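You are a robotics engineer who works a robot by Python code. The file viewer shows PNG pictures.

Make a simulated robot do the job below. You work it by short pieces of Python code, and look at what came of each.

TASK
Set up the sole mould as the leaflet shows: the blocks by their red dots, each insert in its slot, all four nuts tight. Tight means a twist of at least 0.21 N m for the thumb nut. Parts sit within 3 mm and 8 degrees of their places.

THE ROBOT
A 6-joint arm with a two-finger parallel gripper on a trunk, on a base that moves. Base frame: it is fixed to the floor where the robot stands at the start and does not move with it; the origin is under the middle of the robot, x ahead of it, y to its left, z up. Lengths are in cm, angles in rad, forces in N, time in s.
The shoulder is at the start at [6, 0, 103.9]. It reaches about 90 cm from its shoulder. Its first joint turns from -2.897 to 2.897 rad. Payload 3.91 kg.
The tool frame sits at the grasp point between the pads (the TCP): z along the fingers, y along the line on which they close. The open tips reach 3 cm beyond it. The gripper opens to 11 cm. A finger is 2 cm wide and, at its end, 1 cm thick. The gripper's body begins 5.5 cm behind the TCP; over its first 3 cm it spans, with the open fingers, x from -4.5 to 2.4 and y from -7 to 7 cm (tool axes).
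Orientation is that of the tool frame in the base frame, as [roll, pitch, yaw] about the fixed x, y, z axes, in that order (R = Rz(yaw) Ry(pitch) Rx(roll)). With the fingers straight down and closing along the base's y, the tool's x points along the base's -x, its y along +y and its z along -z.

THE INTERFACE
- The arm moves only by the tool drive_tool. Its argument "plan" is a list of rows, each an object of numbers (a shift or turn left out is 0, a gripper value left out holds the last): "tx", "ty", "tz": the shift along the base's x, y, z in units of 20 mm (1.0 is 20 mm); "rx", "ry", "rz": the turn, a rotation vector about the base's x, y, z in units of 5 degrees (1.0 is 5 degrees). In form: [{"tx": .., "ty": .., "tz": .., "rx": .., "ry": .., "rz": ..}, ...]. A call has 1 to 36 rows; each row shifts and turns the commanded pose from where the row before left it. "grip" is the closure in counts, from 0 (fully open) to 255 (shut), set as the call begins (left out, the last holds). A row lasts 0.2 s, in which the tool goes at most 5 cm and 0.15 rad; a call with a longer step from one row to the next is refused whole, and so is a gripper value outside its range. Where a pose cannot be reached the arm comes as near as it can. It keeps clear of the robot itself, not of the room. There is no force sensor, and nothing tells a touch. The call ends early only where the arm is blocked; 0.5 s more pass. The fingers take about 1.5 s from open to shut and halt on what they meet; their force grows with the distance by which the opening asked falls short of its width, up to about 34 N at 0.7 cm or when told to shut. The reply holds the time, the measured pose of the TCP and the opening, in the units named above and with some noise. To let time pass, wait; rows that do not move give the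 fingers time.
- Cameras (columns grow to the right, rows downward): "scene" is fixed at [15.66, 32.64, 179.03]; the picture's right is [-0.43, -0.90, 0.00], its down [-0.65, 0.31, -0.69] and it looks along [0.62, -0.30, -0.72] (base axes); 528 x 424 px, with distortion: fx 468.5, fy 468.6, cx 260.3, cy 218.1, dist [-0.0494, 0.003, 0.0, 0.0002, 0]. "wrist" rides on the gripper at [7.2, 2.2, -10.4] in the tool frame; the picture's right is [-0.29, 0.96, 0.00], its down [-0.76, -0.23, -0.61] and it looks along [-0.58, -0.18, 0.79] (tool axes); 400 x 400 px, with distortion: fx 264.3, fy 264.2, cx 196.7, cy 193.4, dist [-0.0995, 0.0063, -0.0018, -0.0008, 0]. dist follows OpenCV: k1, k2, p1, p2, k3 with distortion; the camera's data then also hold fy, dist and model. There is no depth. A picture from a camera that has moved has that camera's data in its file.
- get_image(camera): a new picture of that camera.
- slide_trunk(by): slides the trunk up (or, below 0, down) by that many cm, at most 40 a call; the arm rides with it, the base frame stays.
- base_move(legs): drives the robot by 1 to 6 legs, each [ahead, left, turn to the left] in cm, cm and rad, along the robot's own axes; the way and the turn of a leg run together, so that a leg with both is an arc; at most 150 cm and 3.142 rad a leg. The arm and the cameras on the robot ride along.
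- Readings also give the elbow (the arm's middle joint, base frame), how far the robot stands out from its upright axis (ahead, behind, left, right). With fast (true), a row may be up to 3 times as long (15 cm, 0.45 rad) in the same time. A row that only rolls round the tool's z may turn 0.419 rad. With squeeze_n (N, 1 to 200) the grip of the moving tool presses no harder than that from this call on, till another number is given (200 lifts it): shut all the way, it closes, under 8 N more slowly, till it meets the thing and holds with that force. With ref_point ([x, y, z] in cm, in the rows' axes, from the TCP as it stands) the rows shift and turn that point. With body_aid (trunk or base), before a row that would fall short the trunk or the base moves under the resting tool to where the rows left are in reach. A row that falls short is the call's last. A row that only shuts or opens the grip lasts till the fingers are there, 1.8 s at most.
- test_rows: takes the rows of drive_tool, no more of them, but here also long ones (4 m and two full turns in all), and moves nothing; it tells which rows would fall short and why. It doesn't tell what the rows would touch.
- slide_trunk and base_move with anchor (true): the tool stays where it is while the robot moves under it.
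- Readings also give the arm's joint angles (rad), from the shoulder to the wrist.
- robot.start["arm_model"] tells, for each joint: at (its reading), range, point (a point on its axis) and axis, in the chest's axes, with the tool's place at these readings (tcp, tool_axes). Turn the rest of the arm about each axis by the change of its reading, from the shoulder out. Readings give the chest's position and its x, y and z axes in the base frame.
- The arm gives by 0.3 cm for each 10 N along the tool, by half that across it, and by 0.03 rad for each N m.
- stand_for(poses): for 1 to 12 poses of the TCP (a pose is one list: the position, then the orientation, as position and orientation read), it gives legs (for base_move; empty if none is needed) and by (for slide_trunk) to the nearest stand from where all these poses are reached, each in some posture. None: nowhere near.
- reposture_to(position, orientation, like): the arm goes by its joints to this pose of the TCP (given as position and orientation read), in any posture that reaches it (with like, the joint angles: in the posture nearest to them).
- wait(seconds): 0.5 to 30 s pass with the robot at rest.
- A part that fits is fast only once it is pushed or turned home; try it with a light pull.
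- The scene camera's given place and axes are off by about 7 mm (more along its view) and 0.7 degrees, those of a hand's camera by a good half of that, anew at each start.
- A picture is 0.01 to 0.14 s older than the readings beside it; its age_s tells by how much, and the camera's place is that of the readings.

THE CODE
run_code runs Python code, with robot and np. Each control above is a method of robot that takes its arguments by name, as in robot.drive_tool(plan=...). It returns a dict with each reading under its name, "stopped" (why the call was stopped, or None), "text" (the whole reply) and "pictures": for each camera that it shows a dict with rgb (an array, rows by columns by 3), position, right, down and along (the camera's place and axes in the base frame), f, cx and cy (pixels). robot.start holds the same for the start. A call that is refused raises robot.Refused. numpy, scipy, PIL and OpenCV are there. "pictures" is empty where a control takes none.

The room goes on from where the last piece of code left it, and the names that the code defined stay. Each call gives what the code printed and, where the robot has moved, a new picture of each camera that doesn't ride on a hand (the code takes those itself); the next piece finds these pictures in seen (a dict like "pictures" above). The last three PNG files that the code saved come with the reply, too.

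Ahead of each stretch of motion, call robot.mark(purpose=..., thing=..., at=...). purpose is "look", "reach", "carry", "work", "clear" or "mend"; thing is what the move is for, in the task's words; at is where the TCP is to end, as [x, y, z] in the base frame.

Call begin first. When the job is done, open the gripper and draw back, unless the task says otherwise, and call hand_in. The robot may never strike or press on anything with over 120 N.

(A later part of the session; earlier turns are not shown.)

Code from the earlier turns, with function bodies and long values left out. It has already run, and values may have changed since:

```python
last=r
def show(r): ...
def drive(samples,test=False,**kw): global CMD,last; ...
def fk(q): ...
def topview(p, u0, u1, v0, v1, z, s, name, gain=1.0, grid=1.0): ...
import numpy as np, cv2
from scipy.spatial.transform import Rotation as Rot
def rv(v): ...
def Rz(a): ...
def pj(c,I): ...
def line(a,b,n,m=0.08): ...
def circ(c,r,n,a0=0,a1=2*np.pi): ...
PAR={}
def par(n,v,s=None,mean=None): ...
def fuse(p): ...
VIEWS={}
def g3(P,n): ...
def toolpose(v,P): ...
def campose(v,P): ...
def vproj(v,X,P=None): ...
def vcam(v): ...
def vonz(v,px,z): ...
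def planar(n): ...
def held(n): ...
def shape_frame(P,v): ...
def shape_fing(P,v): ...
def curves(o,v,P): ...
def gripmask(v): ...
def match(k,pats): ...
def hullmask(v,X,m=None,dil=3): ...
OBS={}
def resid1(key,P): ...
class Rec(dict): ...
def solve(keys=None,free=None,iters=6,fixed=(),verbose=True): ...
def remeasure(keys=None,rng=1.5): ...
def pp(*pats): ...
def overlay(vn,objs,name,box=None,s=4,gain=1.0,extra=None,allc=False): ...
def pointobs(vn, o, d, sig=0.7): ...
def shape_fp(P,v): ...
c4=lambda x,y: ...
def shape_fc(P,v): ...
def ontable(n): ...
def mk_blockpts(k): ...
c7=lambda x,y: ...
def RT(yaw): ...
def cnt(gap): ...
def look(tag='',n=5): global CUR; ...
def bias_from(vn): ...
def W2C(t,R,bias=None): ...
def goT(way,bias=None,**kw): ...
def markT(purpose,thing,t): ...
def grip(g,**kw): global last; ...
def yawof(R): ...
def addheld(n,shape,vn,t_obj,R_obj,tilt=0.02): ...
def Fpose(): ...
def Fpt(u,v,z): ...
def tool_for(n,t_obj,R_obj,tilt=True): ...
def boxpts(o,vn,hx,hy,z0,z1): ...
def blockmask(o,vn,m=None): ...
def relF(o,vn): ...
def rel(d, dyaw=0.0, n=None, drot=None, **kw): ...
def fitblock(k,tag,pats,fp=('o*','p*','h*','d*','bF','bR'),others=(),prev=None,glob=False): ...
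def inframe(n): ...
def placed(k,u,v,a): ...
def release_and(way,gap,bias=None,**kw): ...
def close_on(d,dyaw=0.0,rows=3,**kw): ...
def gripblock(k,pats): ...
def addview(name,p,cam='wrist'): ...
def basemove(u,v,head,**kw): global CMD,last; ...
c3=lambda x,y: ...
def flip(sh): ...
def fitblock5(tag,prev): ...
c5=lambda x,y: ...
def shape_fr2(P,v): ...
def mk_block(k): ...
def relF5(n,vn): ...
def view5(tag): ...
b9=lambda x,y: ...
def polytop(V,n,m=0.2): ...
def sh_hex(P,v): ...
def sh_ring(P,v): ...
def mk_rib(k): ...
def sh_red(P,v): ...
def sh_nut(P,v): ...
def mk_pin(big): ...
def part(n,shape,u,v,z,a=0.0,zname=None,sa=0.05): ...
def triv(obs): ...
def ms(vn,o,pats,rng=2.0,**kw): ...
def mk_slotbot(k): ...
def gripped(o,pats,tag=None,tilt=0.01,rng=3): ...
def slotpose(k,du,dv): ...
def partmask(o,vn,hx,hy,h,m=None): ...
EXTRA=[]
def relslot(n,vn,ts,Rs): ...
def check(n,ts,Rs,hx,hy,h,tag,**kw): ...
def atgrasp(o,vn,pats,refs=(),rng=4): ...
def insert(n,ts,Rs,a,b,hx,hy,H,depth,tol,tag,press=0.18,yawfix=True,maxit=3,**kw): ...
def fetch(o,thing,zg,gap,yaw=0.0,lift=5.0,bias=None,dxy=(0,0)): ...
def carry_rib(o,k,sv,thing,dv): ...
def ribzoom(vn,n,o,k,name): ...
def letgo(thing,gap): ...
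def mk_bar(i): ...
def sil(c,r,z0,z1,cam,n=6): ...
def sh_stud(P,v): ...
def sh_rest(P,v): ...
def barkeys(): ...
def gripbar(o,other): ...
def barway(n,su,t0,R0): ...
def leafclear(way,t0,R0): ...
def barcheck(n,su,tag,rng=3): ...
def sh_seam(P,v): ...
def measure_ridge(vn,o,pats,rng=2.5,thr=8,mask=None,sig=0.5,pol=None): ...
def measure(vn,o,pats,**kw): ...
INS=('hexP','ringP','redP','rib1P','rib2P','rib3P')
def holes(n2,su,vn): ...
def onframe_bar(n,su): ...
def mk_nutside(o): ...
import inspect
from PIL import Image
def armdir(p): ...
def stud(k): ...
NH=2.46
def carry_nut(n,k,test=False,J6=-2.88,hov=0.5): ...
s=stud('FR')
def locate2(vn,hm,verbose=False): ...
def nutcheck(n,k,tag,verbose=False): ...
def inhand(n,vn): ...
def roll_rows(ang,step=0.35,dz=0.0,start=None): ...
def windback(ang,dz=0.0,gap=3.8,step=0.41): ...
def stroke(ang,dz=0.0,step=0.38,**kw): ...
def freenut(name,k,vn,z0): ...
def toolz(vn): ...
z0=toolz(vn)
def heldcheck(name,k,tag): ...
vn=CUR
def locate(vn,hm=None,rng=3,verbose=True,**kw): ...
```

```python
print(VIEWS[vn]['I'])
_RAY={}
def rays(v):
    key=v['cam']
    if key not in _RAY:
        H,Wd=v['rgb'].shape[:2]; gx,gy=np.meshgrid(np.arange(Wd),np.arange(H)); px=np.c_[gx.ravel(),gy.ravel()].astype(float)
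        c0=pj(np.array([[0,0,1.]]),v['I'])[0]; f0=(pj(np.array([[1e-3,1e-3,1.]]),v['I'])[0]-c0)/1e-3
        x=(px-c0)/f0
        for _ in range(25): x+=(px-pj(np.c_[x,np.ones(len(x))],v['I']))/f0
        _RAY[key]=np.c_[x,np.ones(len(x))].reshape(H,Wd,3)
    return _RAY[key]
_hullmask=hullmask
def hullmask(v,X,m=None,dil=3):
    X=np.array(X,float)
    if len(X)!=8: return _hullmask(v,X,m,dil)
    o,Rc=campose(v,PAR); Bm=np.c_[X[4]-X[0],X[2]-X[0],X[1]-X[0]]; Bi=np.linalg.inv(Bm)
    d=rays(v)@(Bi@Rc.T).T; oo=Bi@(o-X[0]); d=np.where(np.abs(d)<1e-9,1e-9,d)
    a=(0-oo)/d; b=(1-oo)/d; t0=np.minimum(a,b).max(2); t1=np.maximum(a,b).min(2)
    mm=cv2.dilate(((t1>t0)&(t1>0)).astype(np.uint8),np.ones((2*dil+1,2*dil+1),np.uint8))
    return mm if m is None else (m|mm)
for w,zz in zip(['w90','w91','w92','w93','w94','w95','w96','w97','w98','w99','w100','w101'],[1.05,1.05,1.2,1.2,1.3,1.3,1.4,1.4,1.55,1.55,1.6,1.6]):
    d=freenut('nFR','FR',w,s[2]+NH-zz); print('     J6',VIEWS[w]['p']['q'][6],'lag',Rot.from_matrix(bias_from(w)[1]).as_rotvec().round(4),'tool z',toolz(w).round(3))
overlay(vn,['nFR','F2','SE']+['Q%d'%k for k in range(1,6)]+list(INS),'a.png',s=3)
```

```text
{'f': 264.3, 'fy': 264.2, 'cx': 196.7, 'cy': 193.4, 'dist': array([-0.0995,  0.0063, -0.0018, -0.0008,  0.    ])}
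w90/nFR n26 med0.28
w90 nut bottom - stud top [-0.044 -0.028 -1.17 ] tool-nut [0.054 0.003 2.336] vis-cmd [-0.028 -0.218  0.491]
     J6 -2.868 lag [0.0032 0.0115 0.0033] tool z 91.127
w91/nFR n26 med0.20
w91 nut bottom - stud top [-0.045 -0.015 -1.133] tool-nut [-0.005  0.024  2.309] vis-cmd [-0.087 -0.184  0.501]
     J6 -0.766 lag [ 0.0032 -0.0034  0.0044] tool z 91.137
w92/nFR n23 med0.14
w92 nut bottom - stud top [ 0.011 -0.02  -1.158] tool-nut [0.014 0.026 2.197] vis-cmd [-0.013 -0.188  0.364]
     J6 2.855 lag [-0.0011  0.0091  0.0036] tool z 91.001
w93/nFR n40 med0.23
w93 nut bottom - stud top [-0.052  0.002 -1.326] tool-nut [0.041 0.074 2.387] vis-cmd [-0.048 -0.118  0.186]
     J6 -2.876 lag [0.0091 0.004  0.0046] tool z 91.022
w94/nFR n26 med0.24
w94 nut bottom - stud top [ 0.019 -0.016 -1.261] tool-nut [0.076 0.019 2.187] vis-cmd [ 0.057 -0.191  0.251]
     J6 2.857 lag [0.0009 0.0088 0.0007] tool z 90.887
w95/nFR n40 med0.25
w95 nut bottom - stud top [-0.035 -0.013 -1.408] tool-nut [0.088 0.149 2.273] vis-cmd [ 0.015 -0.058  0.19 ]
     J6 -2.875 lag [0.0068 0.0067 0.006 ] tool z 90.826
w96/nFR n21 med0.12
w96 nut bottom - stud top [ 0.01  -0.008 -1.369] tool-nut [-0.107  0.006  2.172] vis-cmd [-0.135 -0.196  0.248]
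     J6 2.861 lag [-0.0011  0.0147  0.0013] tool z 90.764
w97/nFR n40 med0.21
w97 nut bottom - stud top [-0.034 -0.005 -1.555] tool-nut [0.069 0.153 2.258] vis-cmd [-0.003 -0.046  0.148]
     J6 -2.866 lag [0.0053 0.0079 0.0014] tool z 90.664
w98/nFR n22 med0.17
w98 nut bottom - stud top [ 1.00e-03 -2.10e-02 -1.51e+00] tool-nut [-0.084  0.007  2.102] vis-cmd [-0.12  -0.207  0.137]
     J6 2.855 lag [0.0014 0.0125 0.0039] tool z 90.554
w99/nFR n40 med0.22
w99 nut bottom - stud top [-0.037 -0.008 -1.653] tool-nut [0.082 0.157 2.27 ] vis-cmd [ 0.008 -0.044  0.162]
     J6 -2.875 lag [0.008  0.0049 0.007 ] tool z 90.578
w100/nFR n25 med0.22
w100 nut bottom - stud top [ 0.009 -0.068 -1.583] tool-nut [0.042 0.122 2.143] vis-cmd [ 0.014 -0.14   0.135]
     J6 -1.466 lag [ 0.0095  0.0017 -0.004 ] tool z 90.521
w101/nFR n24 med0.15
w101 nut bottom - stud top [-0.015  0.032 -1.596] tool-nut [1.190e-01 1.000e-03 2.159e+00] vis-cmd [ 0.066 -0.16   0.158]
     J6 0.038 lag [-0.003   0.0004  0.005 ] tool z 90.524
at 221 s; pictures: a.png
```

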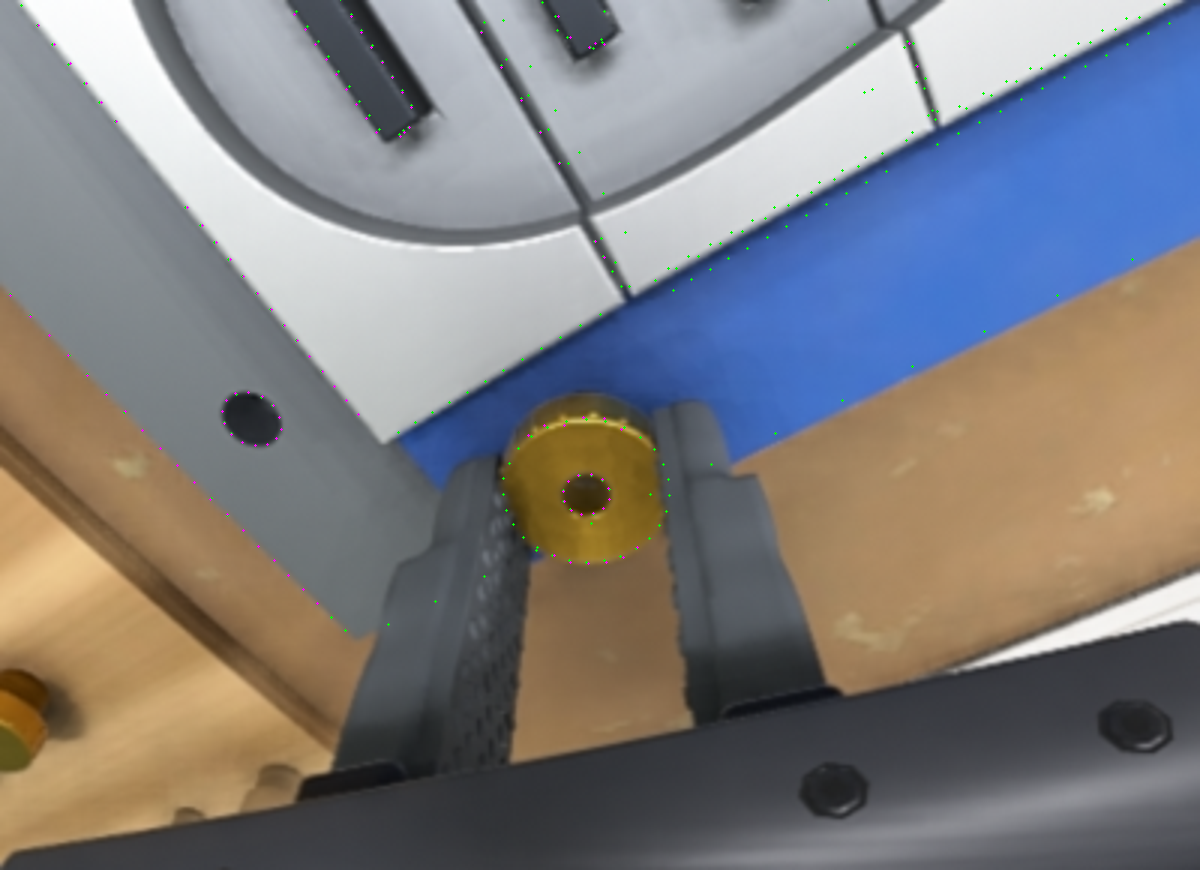

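```python
drive(roll_rows(1.4,0.3,-0.02)); vn,d,lag=heldcheck('nFR','FR','nut0 stroke5c'); print('tool z',toolz(vn))
overlay(vn,['nFR'],'a.png',box=(120,80,280,220),s=6)
```

```text
t 223.1 uvz [ 79.75 -54.07  90.47] err [-0.11  0.06  0.12] rot err [-0.0027  0.0064  0.0124] gap 2.88 q [0.218, 0.62, 0.0, 1.667, -0.016, 0.855, 1.433] stopped None
w102/nFR n26 med0.32
w102 nut bottom - stud top [ 0.026  0.038 -1.622] tool-nut [0.035 0.25  2.198] vis-cmd [0.024 0.094 0.191]
   yaw lag 0.0144 by readings 0.0127 J6 1.433 gap 2.88
tool z 90.5374267605551
at 223 s; pictures: scene, a.png
```

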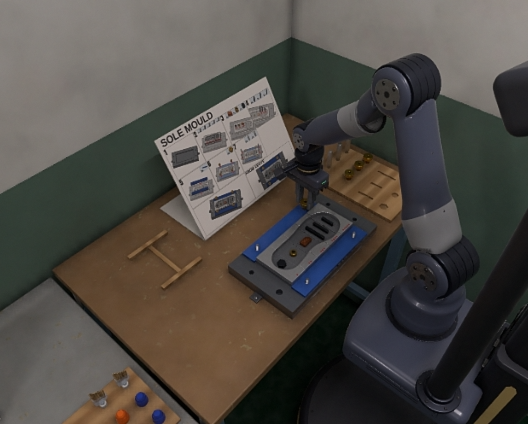

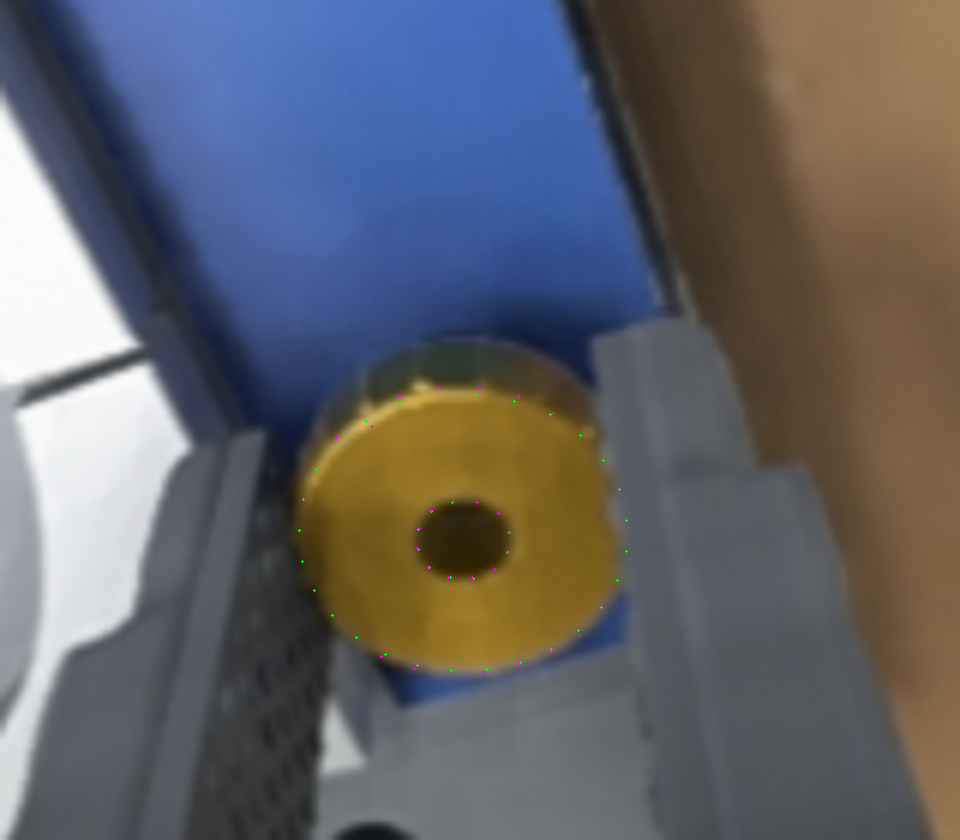

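```python
drive(roll_rows(0.45,0.2,0)); vn,d,lag=heldcheck('nFR','FR','nut0 stroke5d'); print('tool z',toolz(vn))
a=overlay('w102',[],None,box=(140,100,260,220),s=7); b_=overlay(vn,[],None,box=(140,100,260,220),s=7); Image.fromarray(np.hstack([a,b_])).save('a.png')
```

```text
t 224.2 uvz [ 79.84 -54.16  90.41] err [-0.02 -0.02  0.06] rot err [-0.0042  0.0043 -0.0066] gap 2.76 q [0.216, 0.62, 0.0, 1.667, -0.016, 0.852, 1.904] stopped None
w103/nFR n26 med0.19
w103 nut bottom - stud top [ 0.034  0.038 -1.577] tool-nut [0.084 0.192 2.136] vis-cmd [0.081 0.037 0.174]
   yaw lag -0.005 by readings -0.0067 J6 1.904 gap 2.76
tool z 90.5203281289667
at 224 s; pictures: scene, a.png
```

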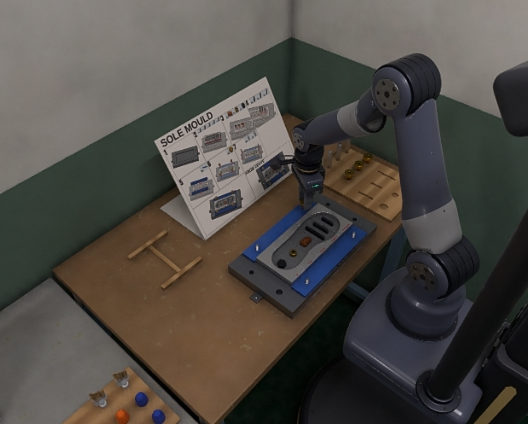

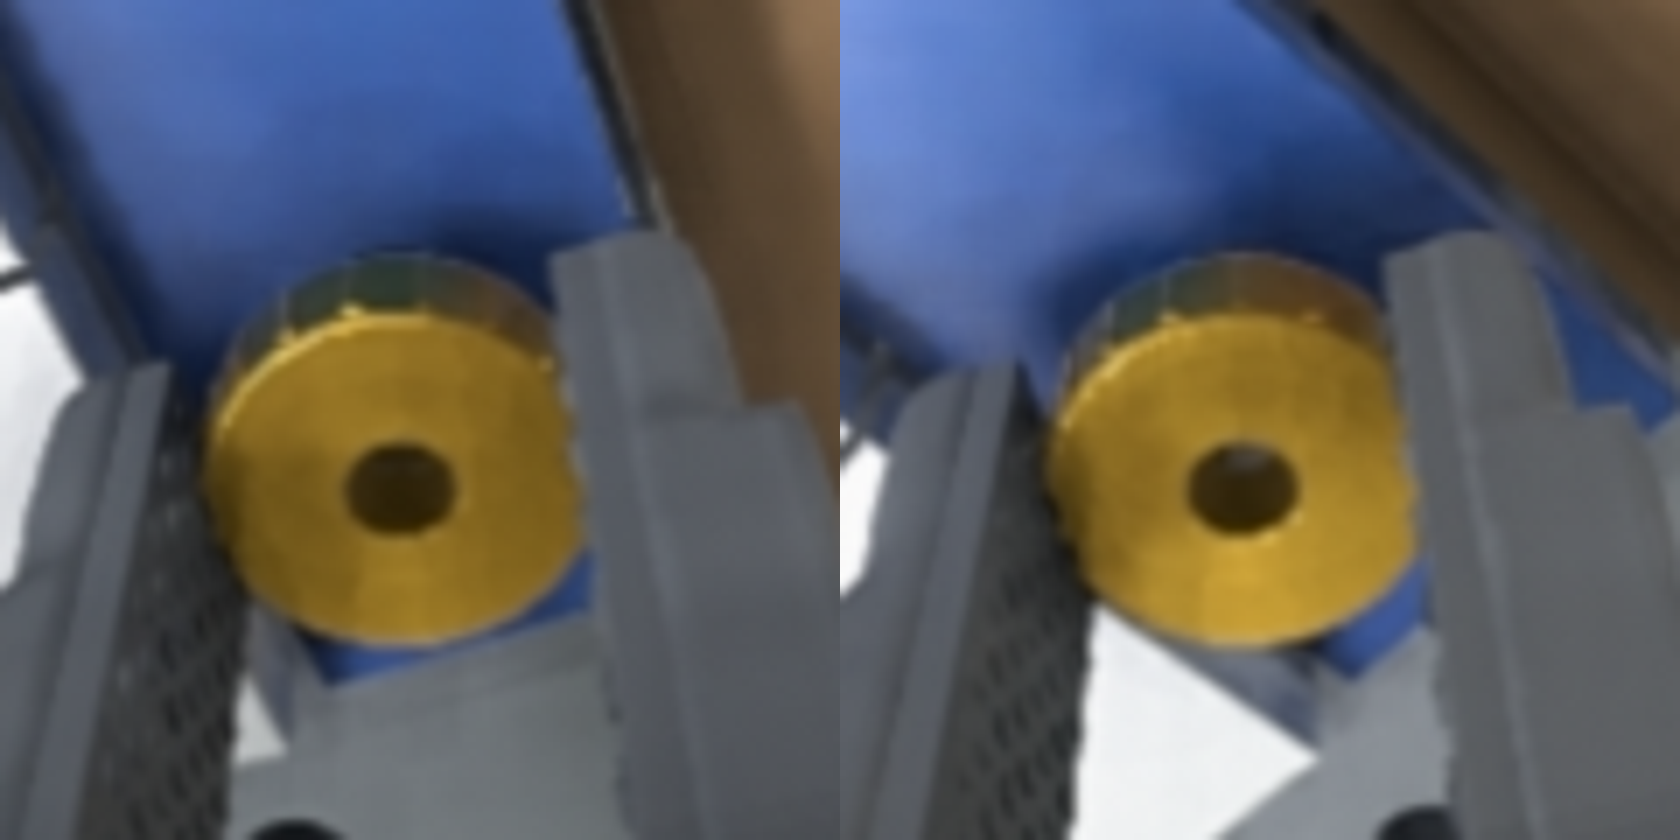

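```python
drive(roll_rows(0.28,0.2,0)); vn,d,lag=heldcheck('nFR','FR','nut0 stroke5e'); print('tool z',toolz(vn))
a=overlay('w103',[],None,box=(140,100,260,220),s=7); b_=overlay(vn,[],None,box=(140,100,260,220),s=7); Image.fromarray(np.hstack([a,b_])).save('a.png')
```

```text
t 225.2 uvz [ 79.88 -54.2   90.4 ] err [ 0.02 -0.07  0.05] rot err [-0.0031  0.0081  0.0204] gap 2.85 q [0.22, 0.621, 0.0, 1.663, -0.012, 0.859, 2.155] stopped None
w104/nFR n26 med0.23
w104 nut bottom - stud top [ 0.044  0.019 -1.565] tool-nut [0.124 0.144 2.117] vis-cmd [ 0.131 -0.031  0.167]
   yaw lag 0.0197 by readings 0.0203 J6 2.155 gap 2.85
tool z 90.51312160139187
at 225 s; pictures: scene, a.png
```

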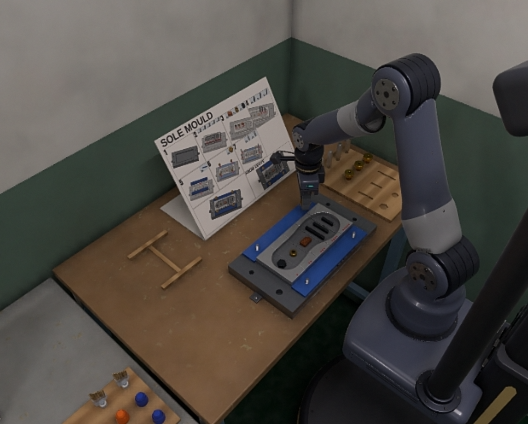

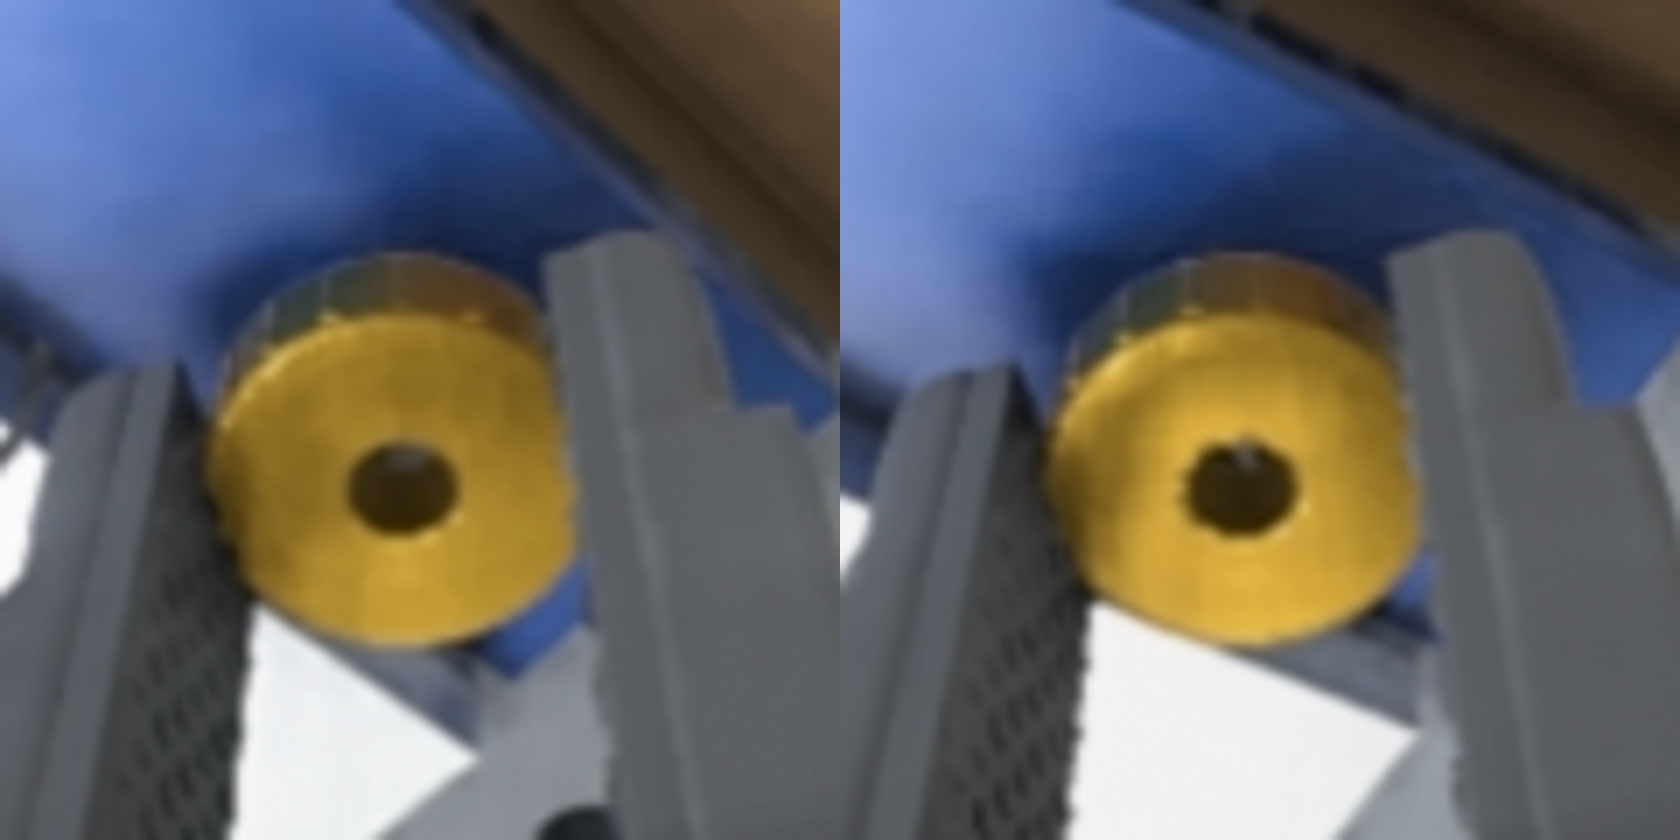

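```python
NUTS_ON=['nFR']
def tryfast(way,**kw):
    try: return goT(way,wmax=0.26,**kw)
    except robot.Refused as e:
        print('refused:',str(e)[:200]); return goT(way,wmax=0.14,**kw)
def curyaw(): return armdir(toolpose(VIEWS[CUR],PAR)[0])-last['joint angles'][6]-0.018
def way_to(g,yaw,zt,up=1.6,down=2.2):
    t0,R0=toolpose(VIEWS[CUR],PAR); y0=curyaw(); y0=yawof(R0)+2*np.pi*np.round((y0-yawof(R0))/(2*np.pi))
    Y=lambda f:RT(y0+(yaw-y0)*f); d=g[:2]-t0[:2]; L=np.linalg.norm(d); d/=L
    return [(t0+[0,0,up],Y(0)),(np.r_[t0[:2]+2*d,max(t0[2]+up+0.8,zt-1)],Y(0.08)),(np.r_[t0[:2]+0.35*L*d,zt],Y(0.38)),(np.r_[t0[:2]+0.65*L*d,zt],Y(0.68)),(np.r_[g[:2]-2*d,max(g[2]+down+1.5,zt-2.5)],Y(0.96)),(g+[0,0,down],Y(1)),(g,Y(1))]
BIAS=[np.array([0.0,-0.08,0.08]),rv(np.array([0.003,0.003,0.0]))]
g=np.array([PAR['nut1_u'],PAR['nut1_v'],PAR['nut_z']+2.25])
way=way_to(g,0.0,94.3); goT(way,test=True)
letgo('thumb nut',4.2)
markT('reach','thumb nut',g); tryfast(way,vmax=4.0)
vn=look('nut1 at grasp'); d,R=atgrasp('nut1',vn,['e*'],refs=('nut2',))
overlay(vn,['nut1','nut2','nut3','pin0','pin1','pin2','pin3'],'a.png',s=3)
```

```text
20 every row is in reach
t 225.7 uvz [ 79.73 -53.99  90.51] err [-0.13  0.15  0.16] rot err [-0.003   0.011   0.0014] gap 4.21 q [0.218, 0.62, 0.0, 1.665, -0.014, 0.86, 2.175] stopped None
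refused: row 3 steps farther than a row can; nothing moved
t 230.2 uvz [ 79.21 -75.91  87.56] err [-0.12 -0.04 -0.03] rot err [-0.0026 -0.004   0.0006] gap 4.21 q [0.654, 0.846, 0.0, 1.353, 0.0, 0.935, -0.653] stopped None
w105/nut1 n39 med0.29  w105/nut2 n19 med0.26
tool-part [-0.121  0.024  2.165] yaw -0.0006 part yaw 0.0 vis-cmd [-0.121 -0.056 -0.005]
at 230 s; pictures: scene, a.png
```

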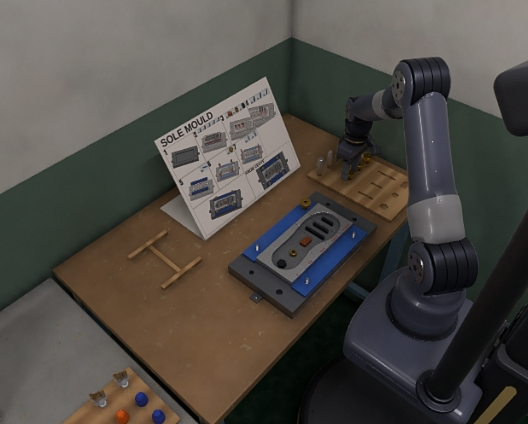

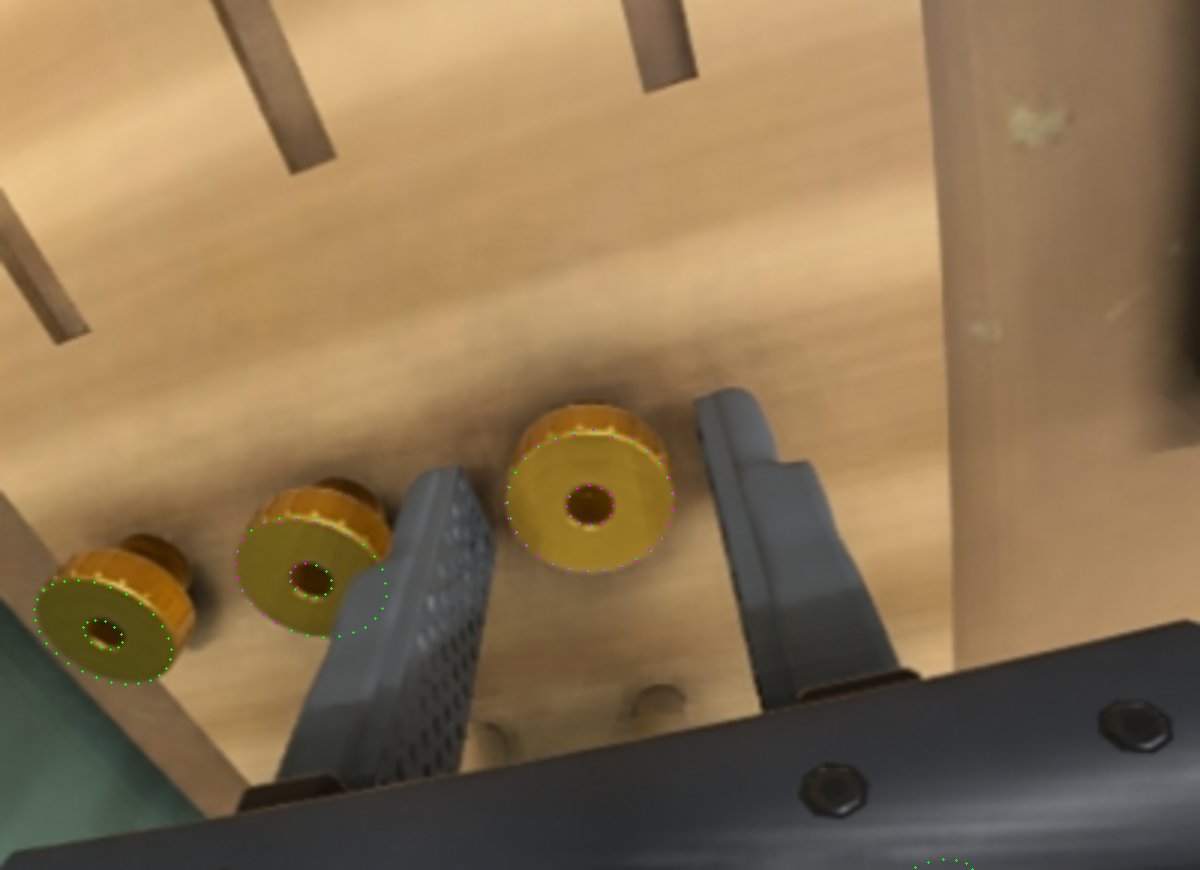

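```python
measure(vn,'nut3',['e*'],rng=2); solve([(vn,'nut3')],free=['nut3_u','nut3_v']); print(PAR['nut3_u'],PAR['nut3_v'])
close_on((0.05,0,0.0),rows=1)
vn,n=gripped('nut1',['e*'])
def carry_nut(n,k,test=False,J6=-2.87,hov=0.45):
    s=stud(k); yw=armdir(s)-J6-0.018
    t0,R0=toolpose(VIEWS[CUR],PAR); y0=yawof(R0)
    g=s+[0,0,NH+hov]-RT(yw)@g3(PAR,n+'_t')
    d=g[:2]-t0[:2]; L=np.linalg.norm(d); d/=L; zt=g[2]+2.6
    Y=lambda f:RT(y0+(yw-y0)*f)
    way=[(t0+[0,0,2.8],R0),(np.r_[t0[:2]+1.5*d,zt-1.2],Y(0.08)),(np.r_[t0[:2]+5*d,zt],Y(0.2)),(np.r_[t0[:2]+(L/2+1.5)*d,zt],Y(0.6)),(np.r_[g[:2]-2.5*d,zt-0.4],Y(0.98)),(g+[0,0,0.7],Y(1)),(g,Y(1))]
    if not test: markT('carry','thumb nut',g-[0,0,hov+1.0])
    return goT(way,test=test,vmax=4.0,wmax=0.148)
carry_nut(n,'NL',test=True)
```

```text
w105/nut3 n40 med0.34
79.38669607912809 -86.61141656860218
t 230.7 uvz [ 79.28 -75.78  87.68] err [-0.11  0.08  0.09] rot err [-0.0016 -0.002   0.0006] gap 2.9 q [0.654, 0.846, 0.0, 1.349, 0.0, 0.939, -0.653] stopped None
w106/Hnut1w106 n26 med0.21
Hnut1w106 in hand [-0.067  0.009  2.238] [-0.0012 -0.0096 -0.0015] off 0.0
26 every row is in reach
at 231 s; pictures: scene
```

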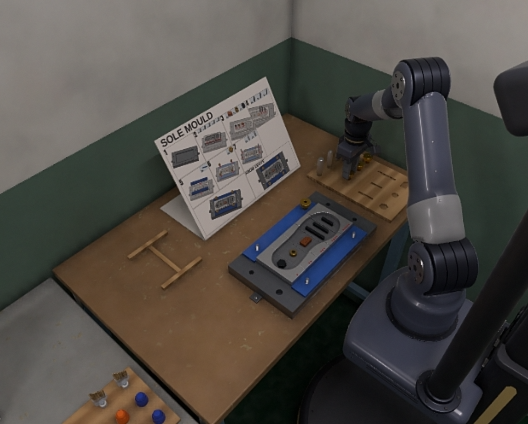

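```python
carry_nut(n,'NL')
vn,b,ax=nutcheck(n,'NL','nut1 over NL',True); print(inhand(n,vn))
overlay(vn,['F2','ST',n,'SE']+['Q%d'%k for k in range(1,6)]+list(INS),'a.png',s=3)
overlay(vn,['ST',n],'b.png',box=(150,70,260,200),s=7,allc=True)
```

```text
t 237.1 uvz [ 63.8  -34.23  92.53] err [ 0.08 -0.09 -0.04] rot err [0.0025 0.0019 0.0029] gap 2.9 q [-0.4, 0.265, 0.0, 2.135, 0.005, 0.742, -2.868] stopped None
w107/F2 n35 med0.12  w107/Q1 n14 med0.55  w107/Q3 n4 med0.07  w107/hexP n6 med1.04  w107/SE n8 med0.10
w107 nut bottom - stud top [0.029 0.122 0.438] axis [0.0087 0.0017] vis-cmd [0.048 0.05  0.068] yaw err 0.0036 J6 -2.868 gap 2.9
[-0.187 -0.043  2.417]
at 237 s; pictures: scene, a.png, b.png
```

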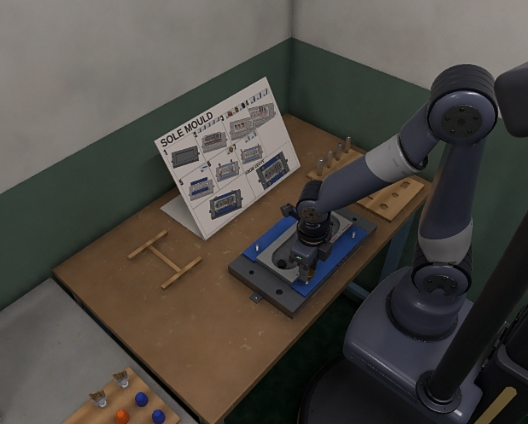

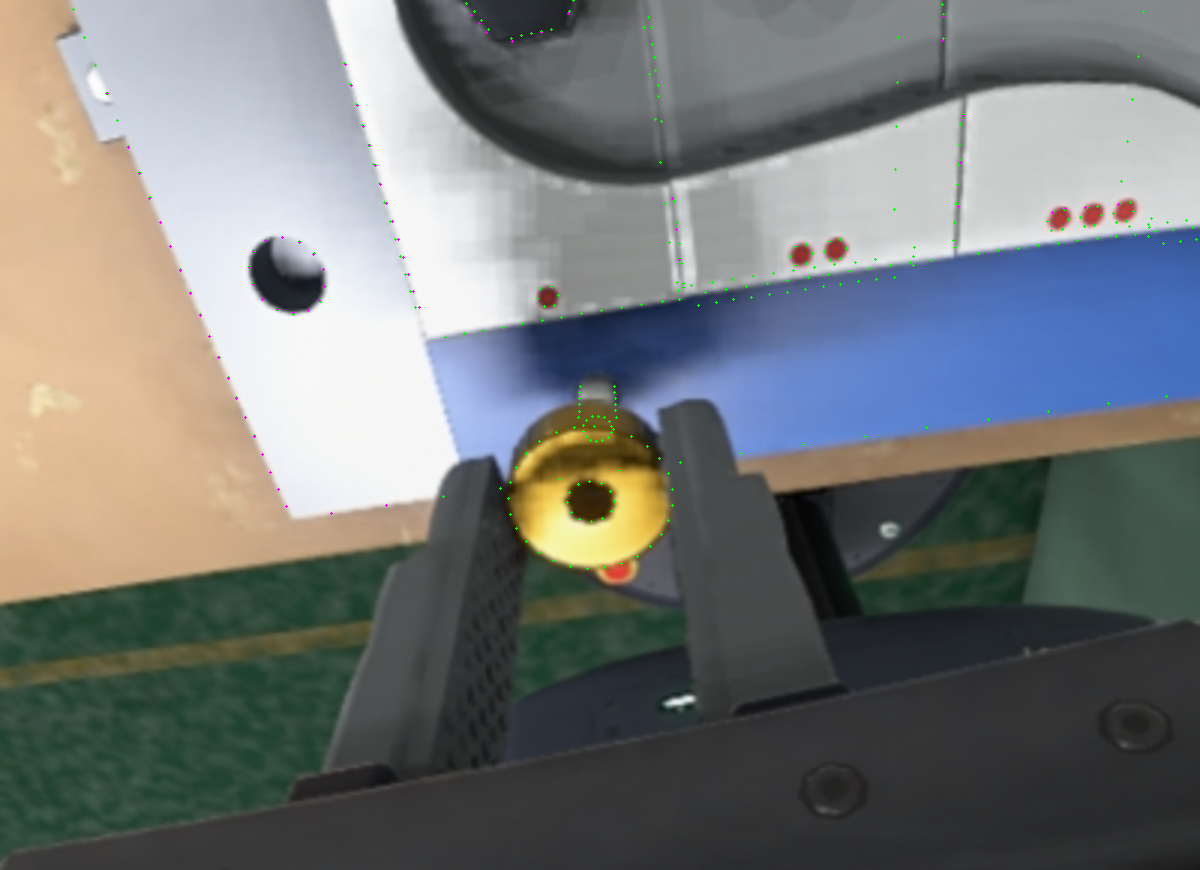

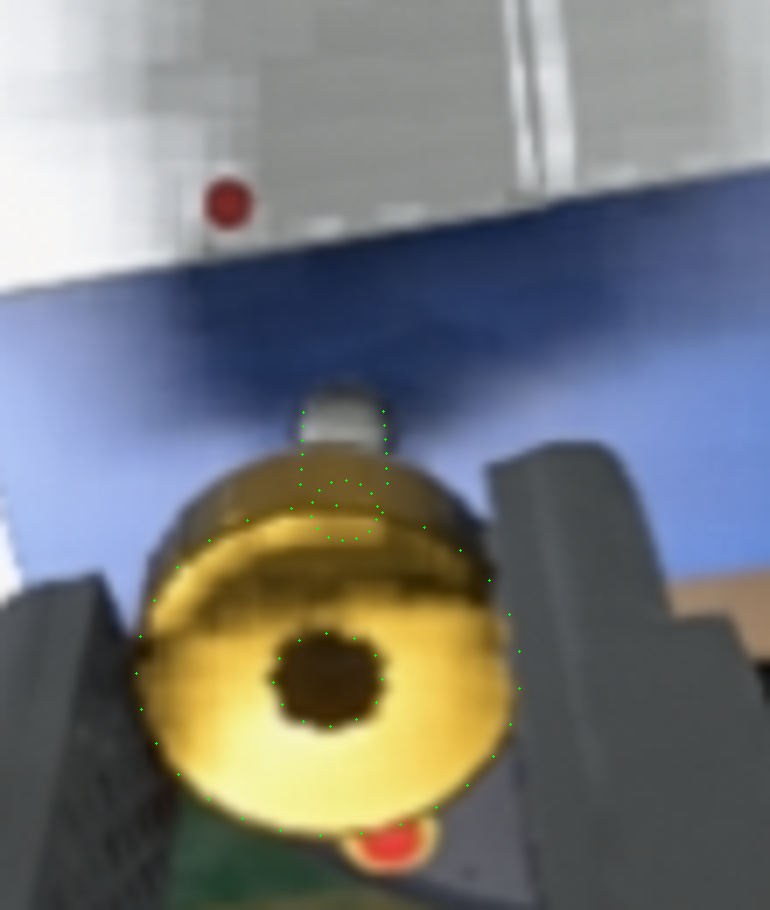

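```python
def put_nut(n,k,b,ax,tag):
    b=b.copy()
    for it in range(2):
        if np.hypot(b[0],b[1])<0.15: break
        rel([(-b[0]*0.9,-b[1]*0.9,min(0,0.2-b[2]),2)]); vn,b,ax=nutcheck(n,k,tag+' mouth')
    d1=max(0,b[2]-0.15)
    rel([(-b[0]*0.85,-b[1]*0.85,-d1,2),(0,0,-(b[2]-d1+0.45),2)])
    vn,b,ax=nutcheck(n,k,tag+' on')
    if b[2]>-0.25: print('not on'); return vn,b,False
    rel([(0,0,-(b[2]+1.056+0.25),3)])
    vn,b,ax=nutcheck(n,k,tag+' down'); return vn,b,True
vn,b,ok=put_nut(n,'NL',b,ax,'nut1')
overlay(vn,['ST',n],'b.png',box=(150,70,260,200),s=7,allc=True)
```

```text
t 238.2 uvz [ 63.63 -34.27  91.61] err [-0.07 -0.04 -0.07] rot err [0.0023 0.0039 0.0029] gap 2.9 q [-0.4, 0.29, 0.0, 2.143, 0.003, 0.709, -2.868] stopped None
w108 nut bottom - stud top [ 0.046  0.051 -0.484] axis [ 0.0095 -0.0004] vis-cmd [0.093 0.073 0.034] yaw err 0.0051 J6 -2.868 gap 2.9
t 239.0 uvz [ 63.64 -34.18  91.08] err [-0.05  0.05  0.22] rot err [0.0027 0.0009 0.0029] gap 2.9 q [-0.398, 0.307, 0.0, 2.152, 0.003, 0.681, -2.869] stopped None
w109 nut bottom - stud top [ 0.033  0.    -1.063] axis [0.0075 0.0023] vis-cmd [0.071 0.035 0.277] yaw err 0.0038 J6 -2.869 gap 2.9
at 239 s; pictures: scene, b.png
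```

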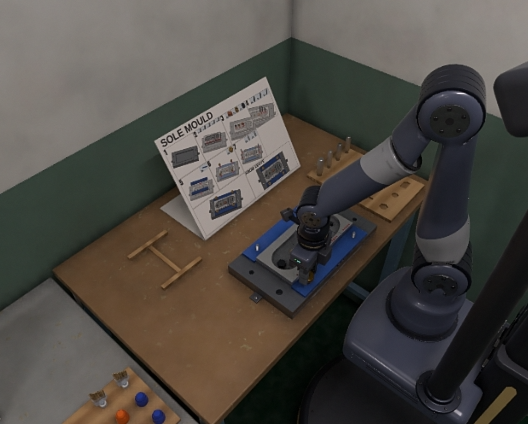

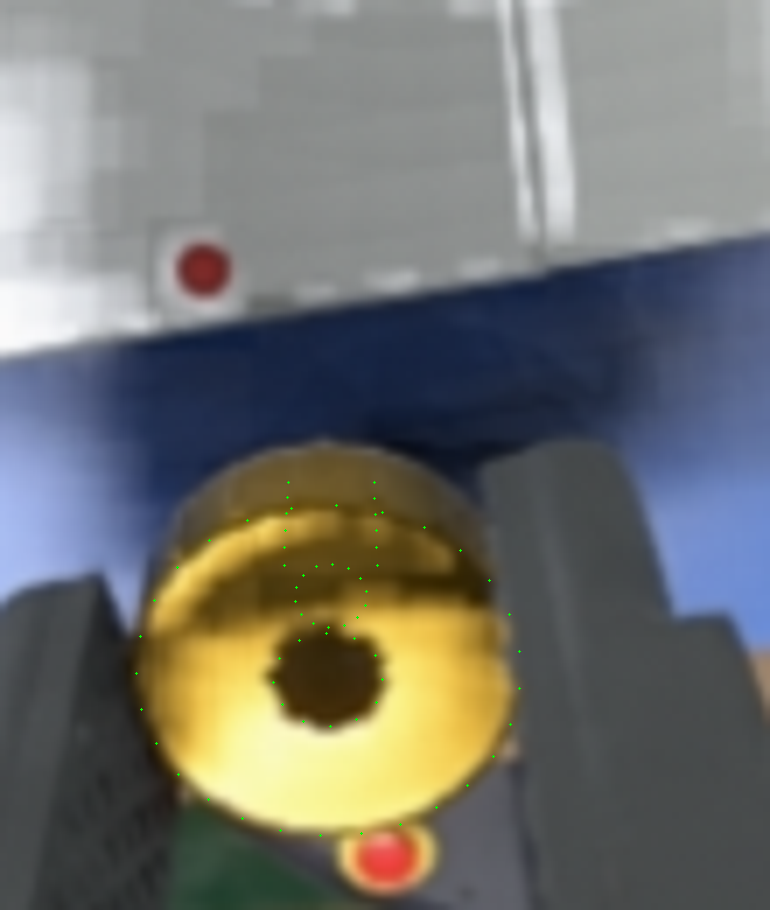

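```python
drive(roll_rows(5.72,0.38,-0.03),test=True)
s=stud('NL'); markT('work','thumb nut',toolpose(VIEWS[CUR],PAR)[0]-[0,0,0.55]); z0=toolz(CUR)
drive(roll_rows(5.72,0.38,-0.03))
part('nNL',sh_nut,s[0],s[1],s[2]+NH-1.17)
vn,d,lag=heldcheck('nNL','NL','nut1 stroke1'); print('tool sank',z0-toolz(vn))
overlay(vn,['nNL','F2'],'a.png',s=3)
```

```text
17 every row is in reach
t 242.8 uvz [ 63.66 -34.04  91.  ] err [-0.04  0.2   0.17] rot err [-0.0016  0.0096  0.0007] gap 2.9 q [-0.401, 0.316, 0.0, 2.143, 0.0, 0.691, 2.857] stopped None
w110/nNL n27 med0.16
w110 nut bottom - stud top [-0.018  0.038 -1.291] tool-nut [0.119 0.075 2.308] vis-cmd [0.059 0.119 0.15 ]
   yaw lag 0.0049 by readings 0.0013 J6 2.857 gap 2.9
tool sank 0.1573013983833249
at 243 s; pictures: scene, a.png
```

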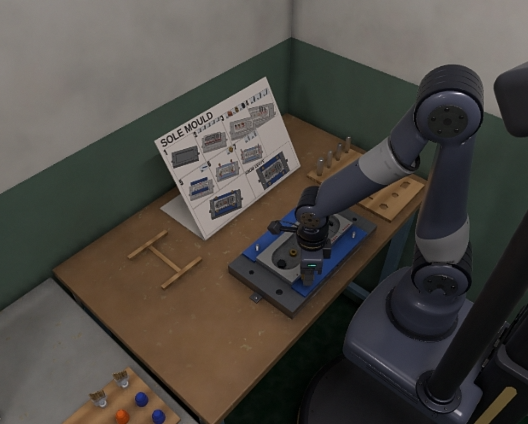

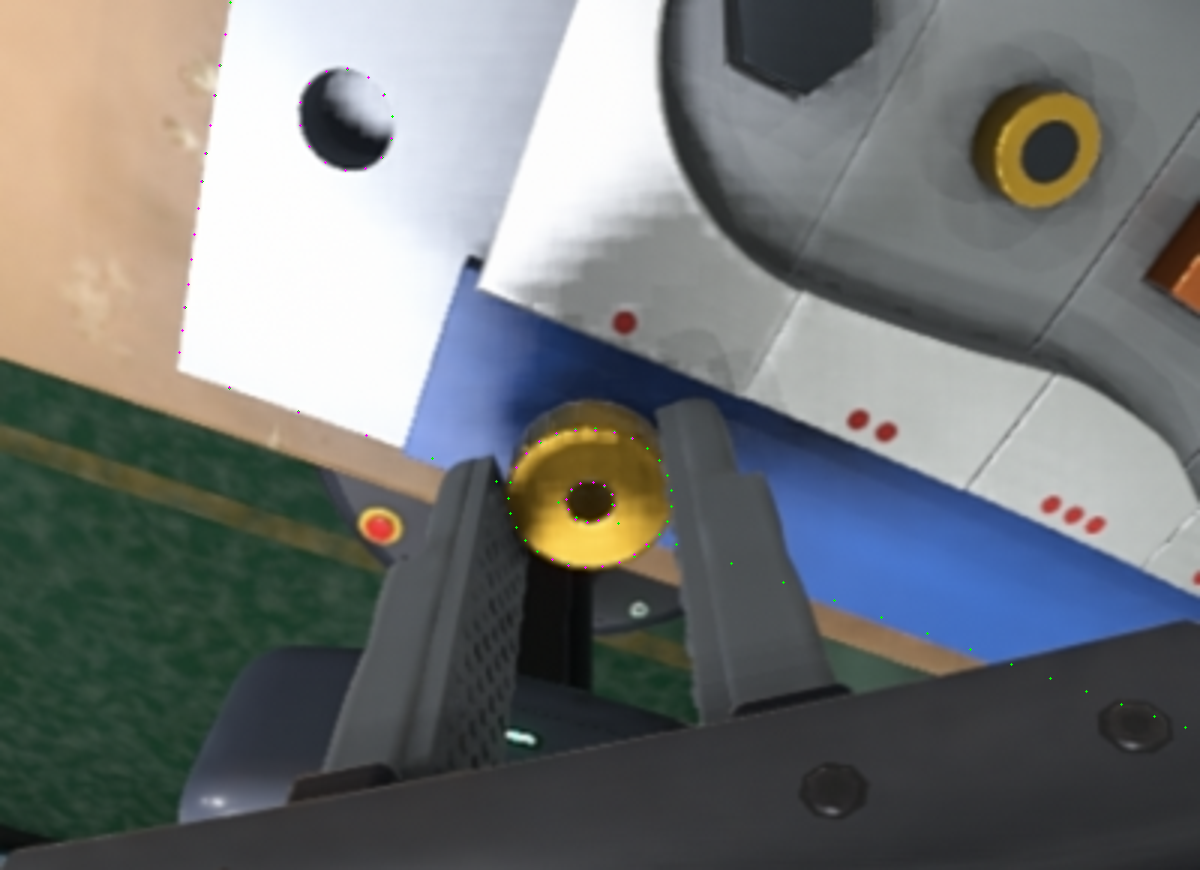

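```python
def rundown(name,k,tag,n=3,dz0=0.0):
    for i in range(n):
        windback(5.72,dz=dz0 if i==0 else 0.0)
        stroke(5.72,dz=-0.11); PAR[name+'_z']-=0.115
        vn,d,lag=heldcheck(name,k,tag+' stroke%d'%(i+2))
        if lag>0.011 or d[2]<1.95 or d[2]>2.55 or np.hypot(d[0],d[1])>0.35: print('stop'); break
    return vn,d,lag
vn,d,lag=rundown('nNL','NL','nut1',3,0.0)
overlay(vn,['nNL'],'a.png',box=(120,80,280,220),s=6)
```

```text
t 246.7 uvz [ 63.72 -34.12  90.94] err [0.03 0.12 0.11] rot err [0.0051 0.0073 0.0079] gap 3.77 q [-0.4, 0.316, 0.0, 2.147, 0.003, 0.681, -2.873] stopped None
t 250.9 uvz [ 63.65 -34.22  90.78] err [-0.05  0.02  0.06] rot err [ 0.0009  0.0129 -0.0003] gap 2.7 q [-0.4, 0.319, 0.0, 2.145, 0.002, 0.686, 2.855] stopped None
w111/nNL n24 med0.29
w111 nut bottom - stud top [-0.007  0.031 -1.398] tool-nut [0.082 0.05  2.307] vis-cmd [0.033 0.088 0.153]
   yaw lag 0.0042 by readings 0.0007 J6 2.855 gap 2.7
t 254.7 uvz [ 63.65 -34.2   90.75] err [-0.05  0.04  0.03] rot err [0.0018 0.0079 0.0109] gap 3.81 q [-0.4, 0.318, 0.0, 2.15, 0.003, 0.679, -2.876] stopped None
t 258.9 uvz [ 63.64 -34.2   90.74] err [-0.05  0.03  0.13] rot err [-0.0007  0.0116  0.0057] gap 2.71 q [-0.398, 0.323, 0.0, 2.149, 0.002, 0.677, 2.847] stopped None
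w112/nNL n26 med0.19
w112 nut bottom - stud top [-0.024  0.038 -1.53 ] tool-nut [0.087 0.036 2.273] vis-cmd [0.021 0.081 0.096]
   yaw lag 0.0098 by readings 0.0067 J6 2.847 gap 2.71
t 262.7 uvz [ 63.7  -34.17  90.73] err [0.   0.06 0.12] rot err [0.0003 0.0037 0.0089] gap 3.79 q [-0.4, 0.323, 0.0, 2.15, -0.002, 0.67, -2.871] stopped None
t 266.9 uvz [ 63.5  -34.21  90.55] err [-0.2   0.03  0.05] rot err [-0.0067  0.0157  0.0037] gap 2.69 q [-0.401, 0.33, 0.0, 2.149, -0.005, 0.679, 2.857] stopped None
w113/nNL n25 med0.32
w113 nut bottom - stud top [-0.02   0.048 -1.619] tool-nut [-0.011 -0.034  2.207] vis-cmd [-0.073  0.021  0.051]
   yaw lag 0.0079 by readings 0.0049 J6 2.857 gap 2.69
at 267 s; pictures: scene, a.png
```

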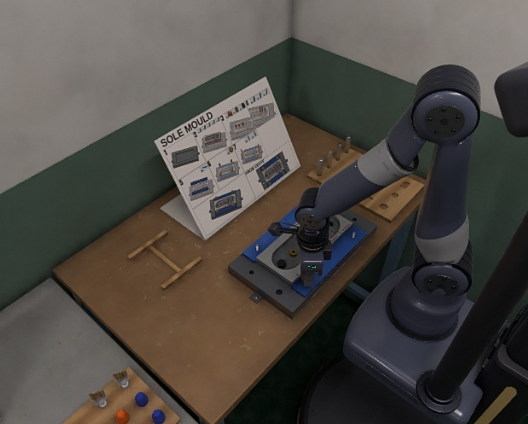

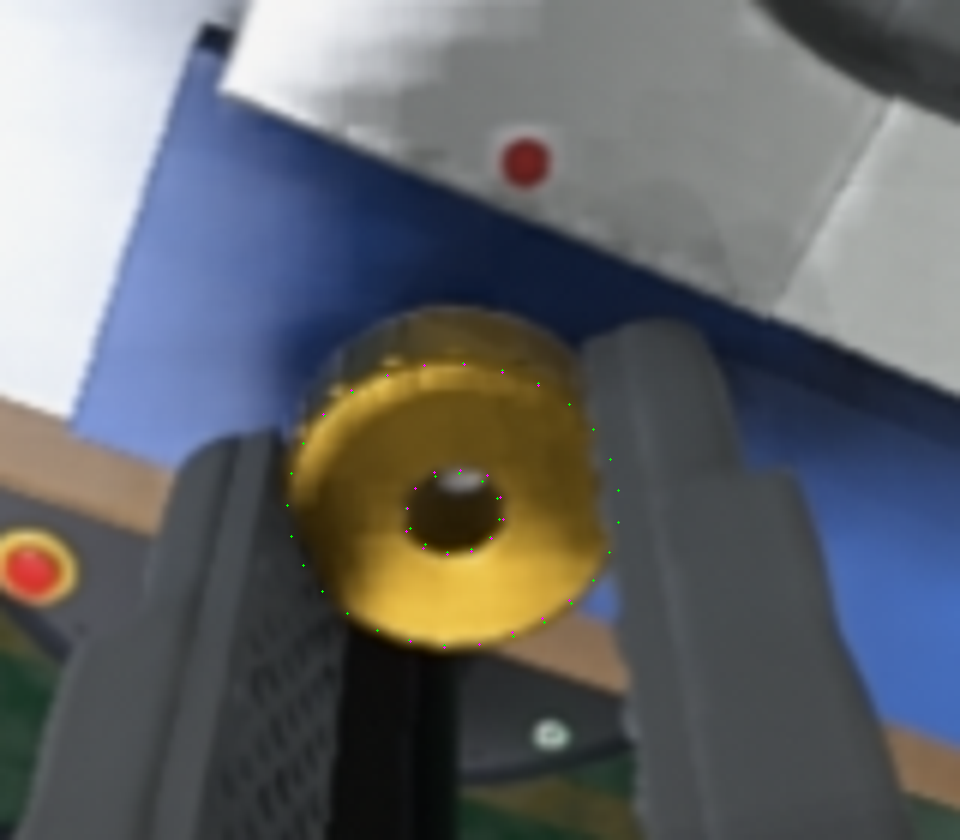

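```python
def tighten(name,k,tag,first=3.3,base=0.005,back=5.5):
    windback(back)
    stroke(first,dz=-0.05,step=0.35); vn,d,lag=heldcheck(name,k,tag+' tighten')
    for i in range(6):
        if lag-base>0.012: print('tight: twist about',round((lag-base)/0.03,2)); return vn,d,lag,True
        g=last['finger_gap']; a=0.5 if g<2.76 else 0.55
        if last['joint angles'][6]+a>2.88: break
        drive(roll_rows(a,0.25,0)); vn,d,lag=heldcheck(name,k,tag+' tighten')
    return vn,d,lag,lag-base>0.012
vn,d,lag,ok=tighten('nNL','NL','nut1',first=3.0,base=0.006); print(ok)
overlay(vn,['nNL'],'a.png',box=(120,80,280,220),s=6)
```

```text
t 270.8 uvz [ 63.71 -34.23  90.38] err [ 0.01  0.   -0.12] rot err [0.0024 0.0031 0.0129] gap 3.8 q [-0.4, 0.326, 0.0, 2.155, 0.002, 0.66, -2.656] stopped None
t 274.0 uvz [ 63.63 -34.26  90.28] err [-0.07 -0.03 -0.17] rot err [-0.0024 -0.0013  0.0209] gap 2.73 q [-0.407, 0.33, 0.0, 2.157, -0.012, 0.654, 0.353] stopped None
w114/nNL n26 med0.17
w114 nut bottom - stud top [-0.039  0.043 -1.628] tool-nut [-0.024  0.012  2.056] vis-cmd [-0.105  0.061 -0.059]
   yaw lag 0.0192 by readings 0.0209 J6 0.353 gap 2.73
tight: twist about 0.44
True
at 274 s; pictures: scene, a.png
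```

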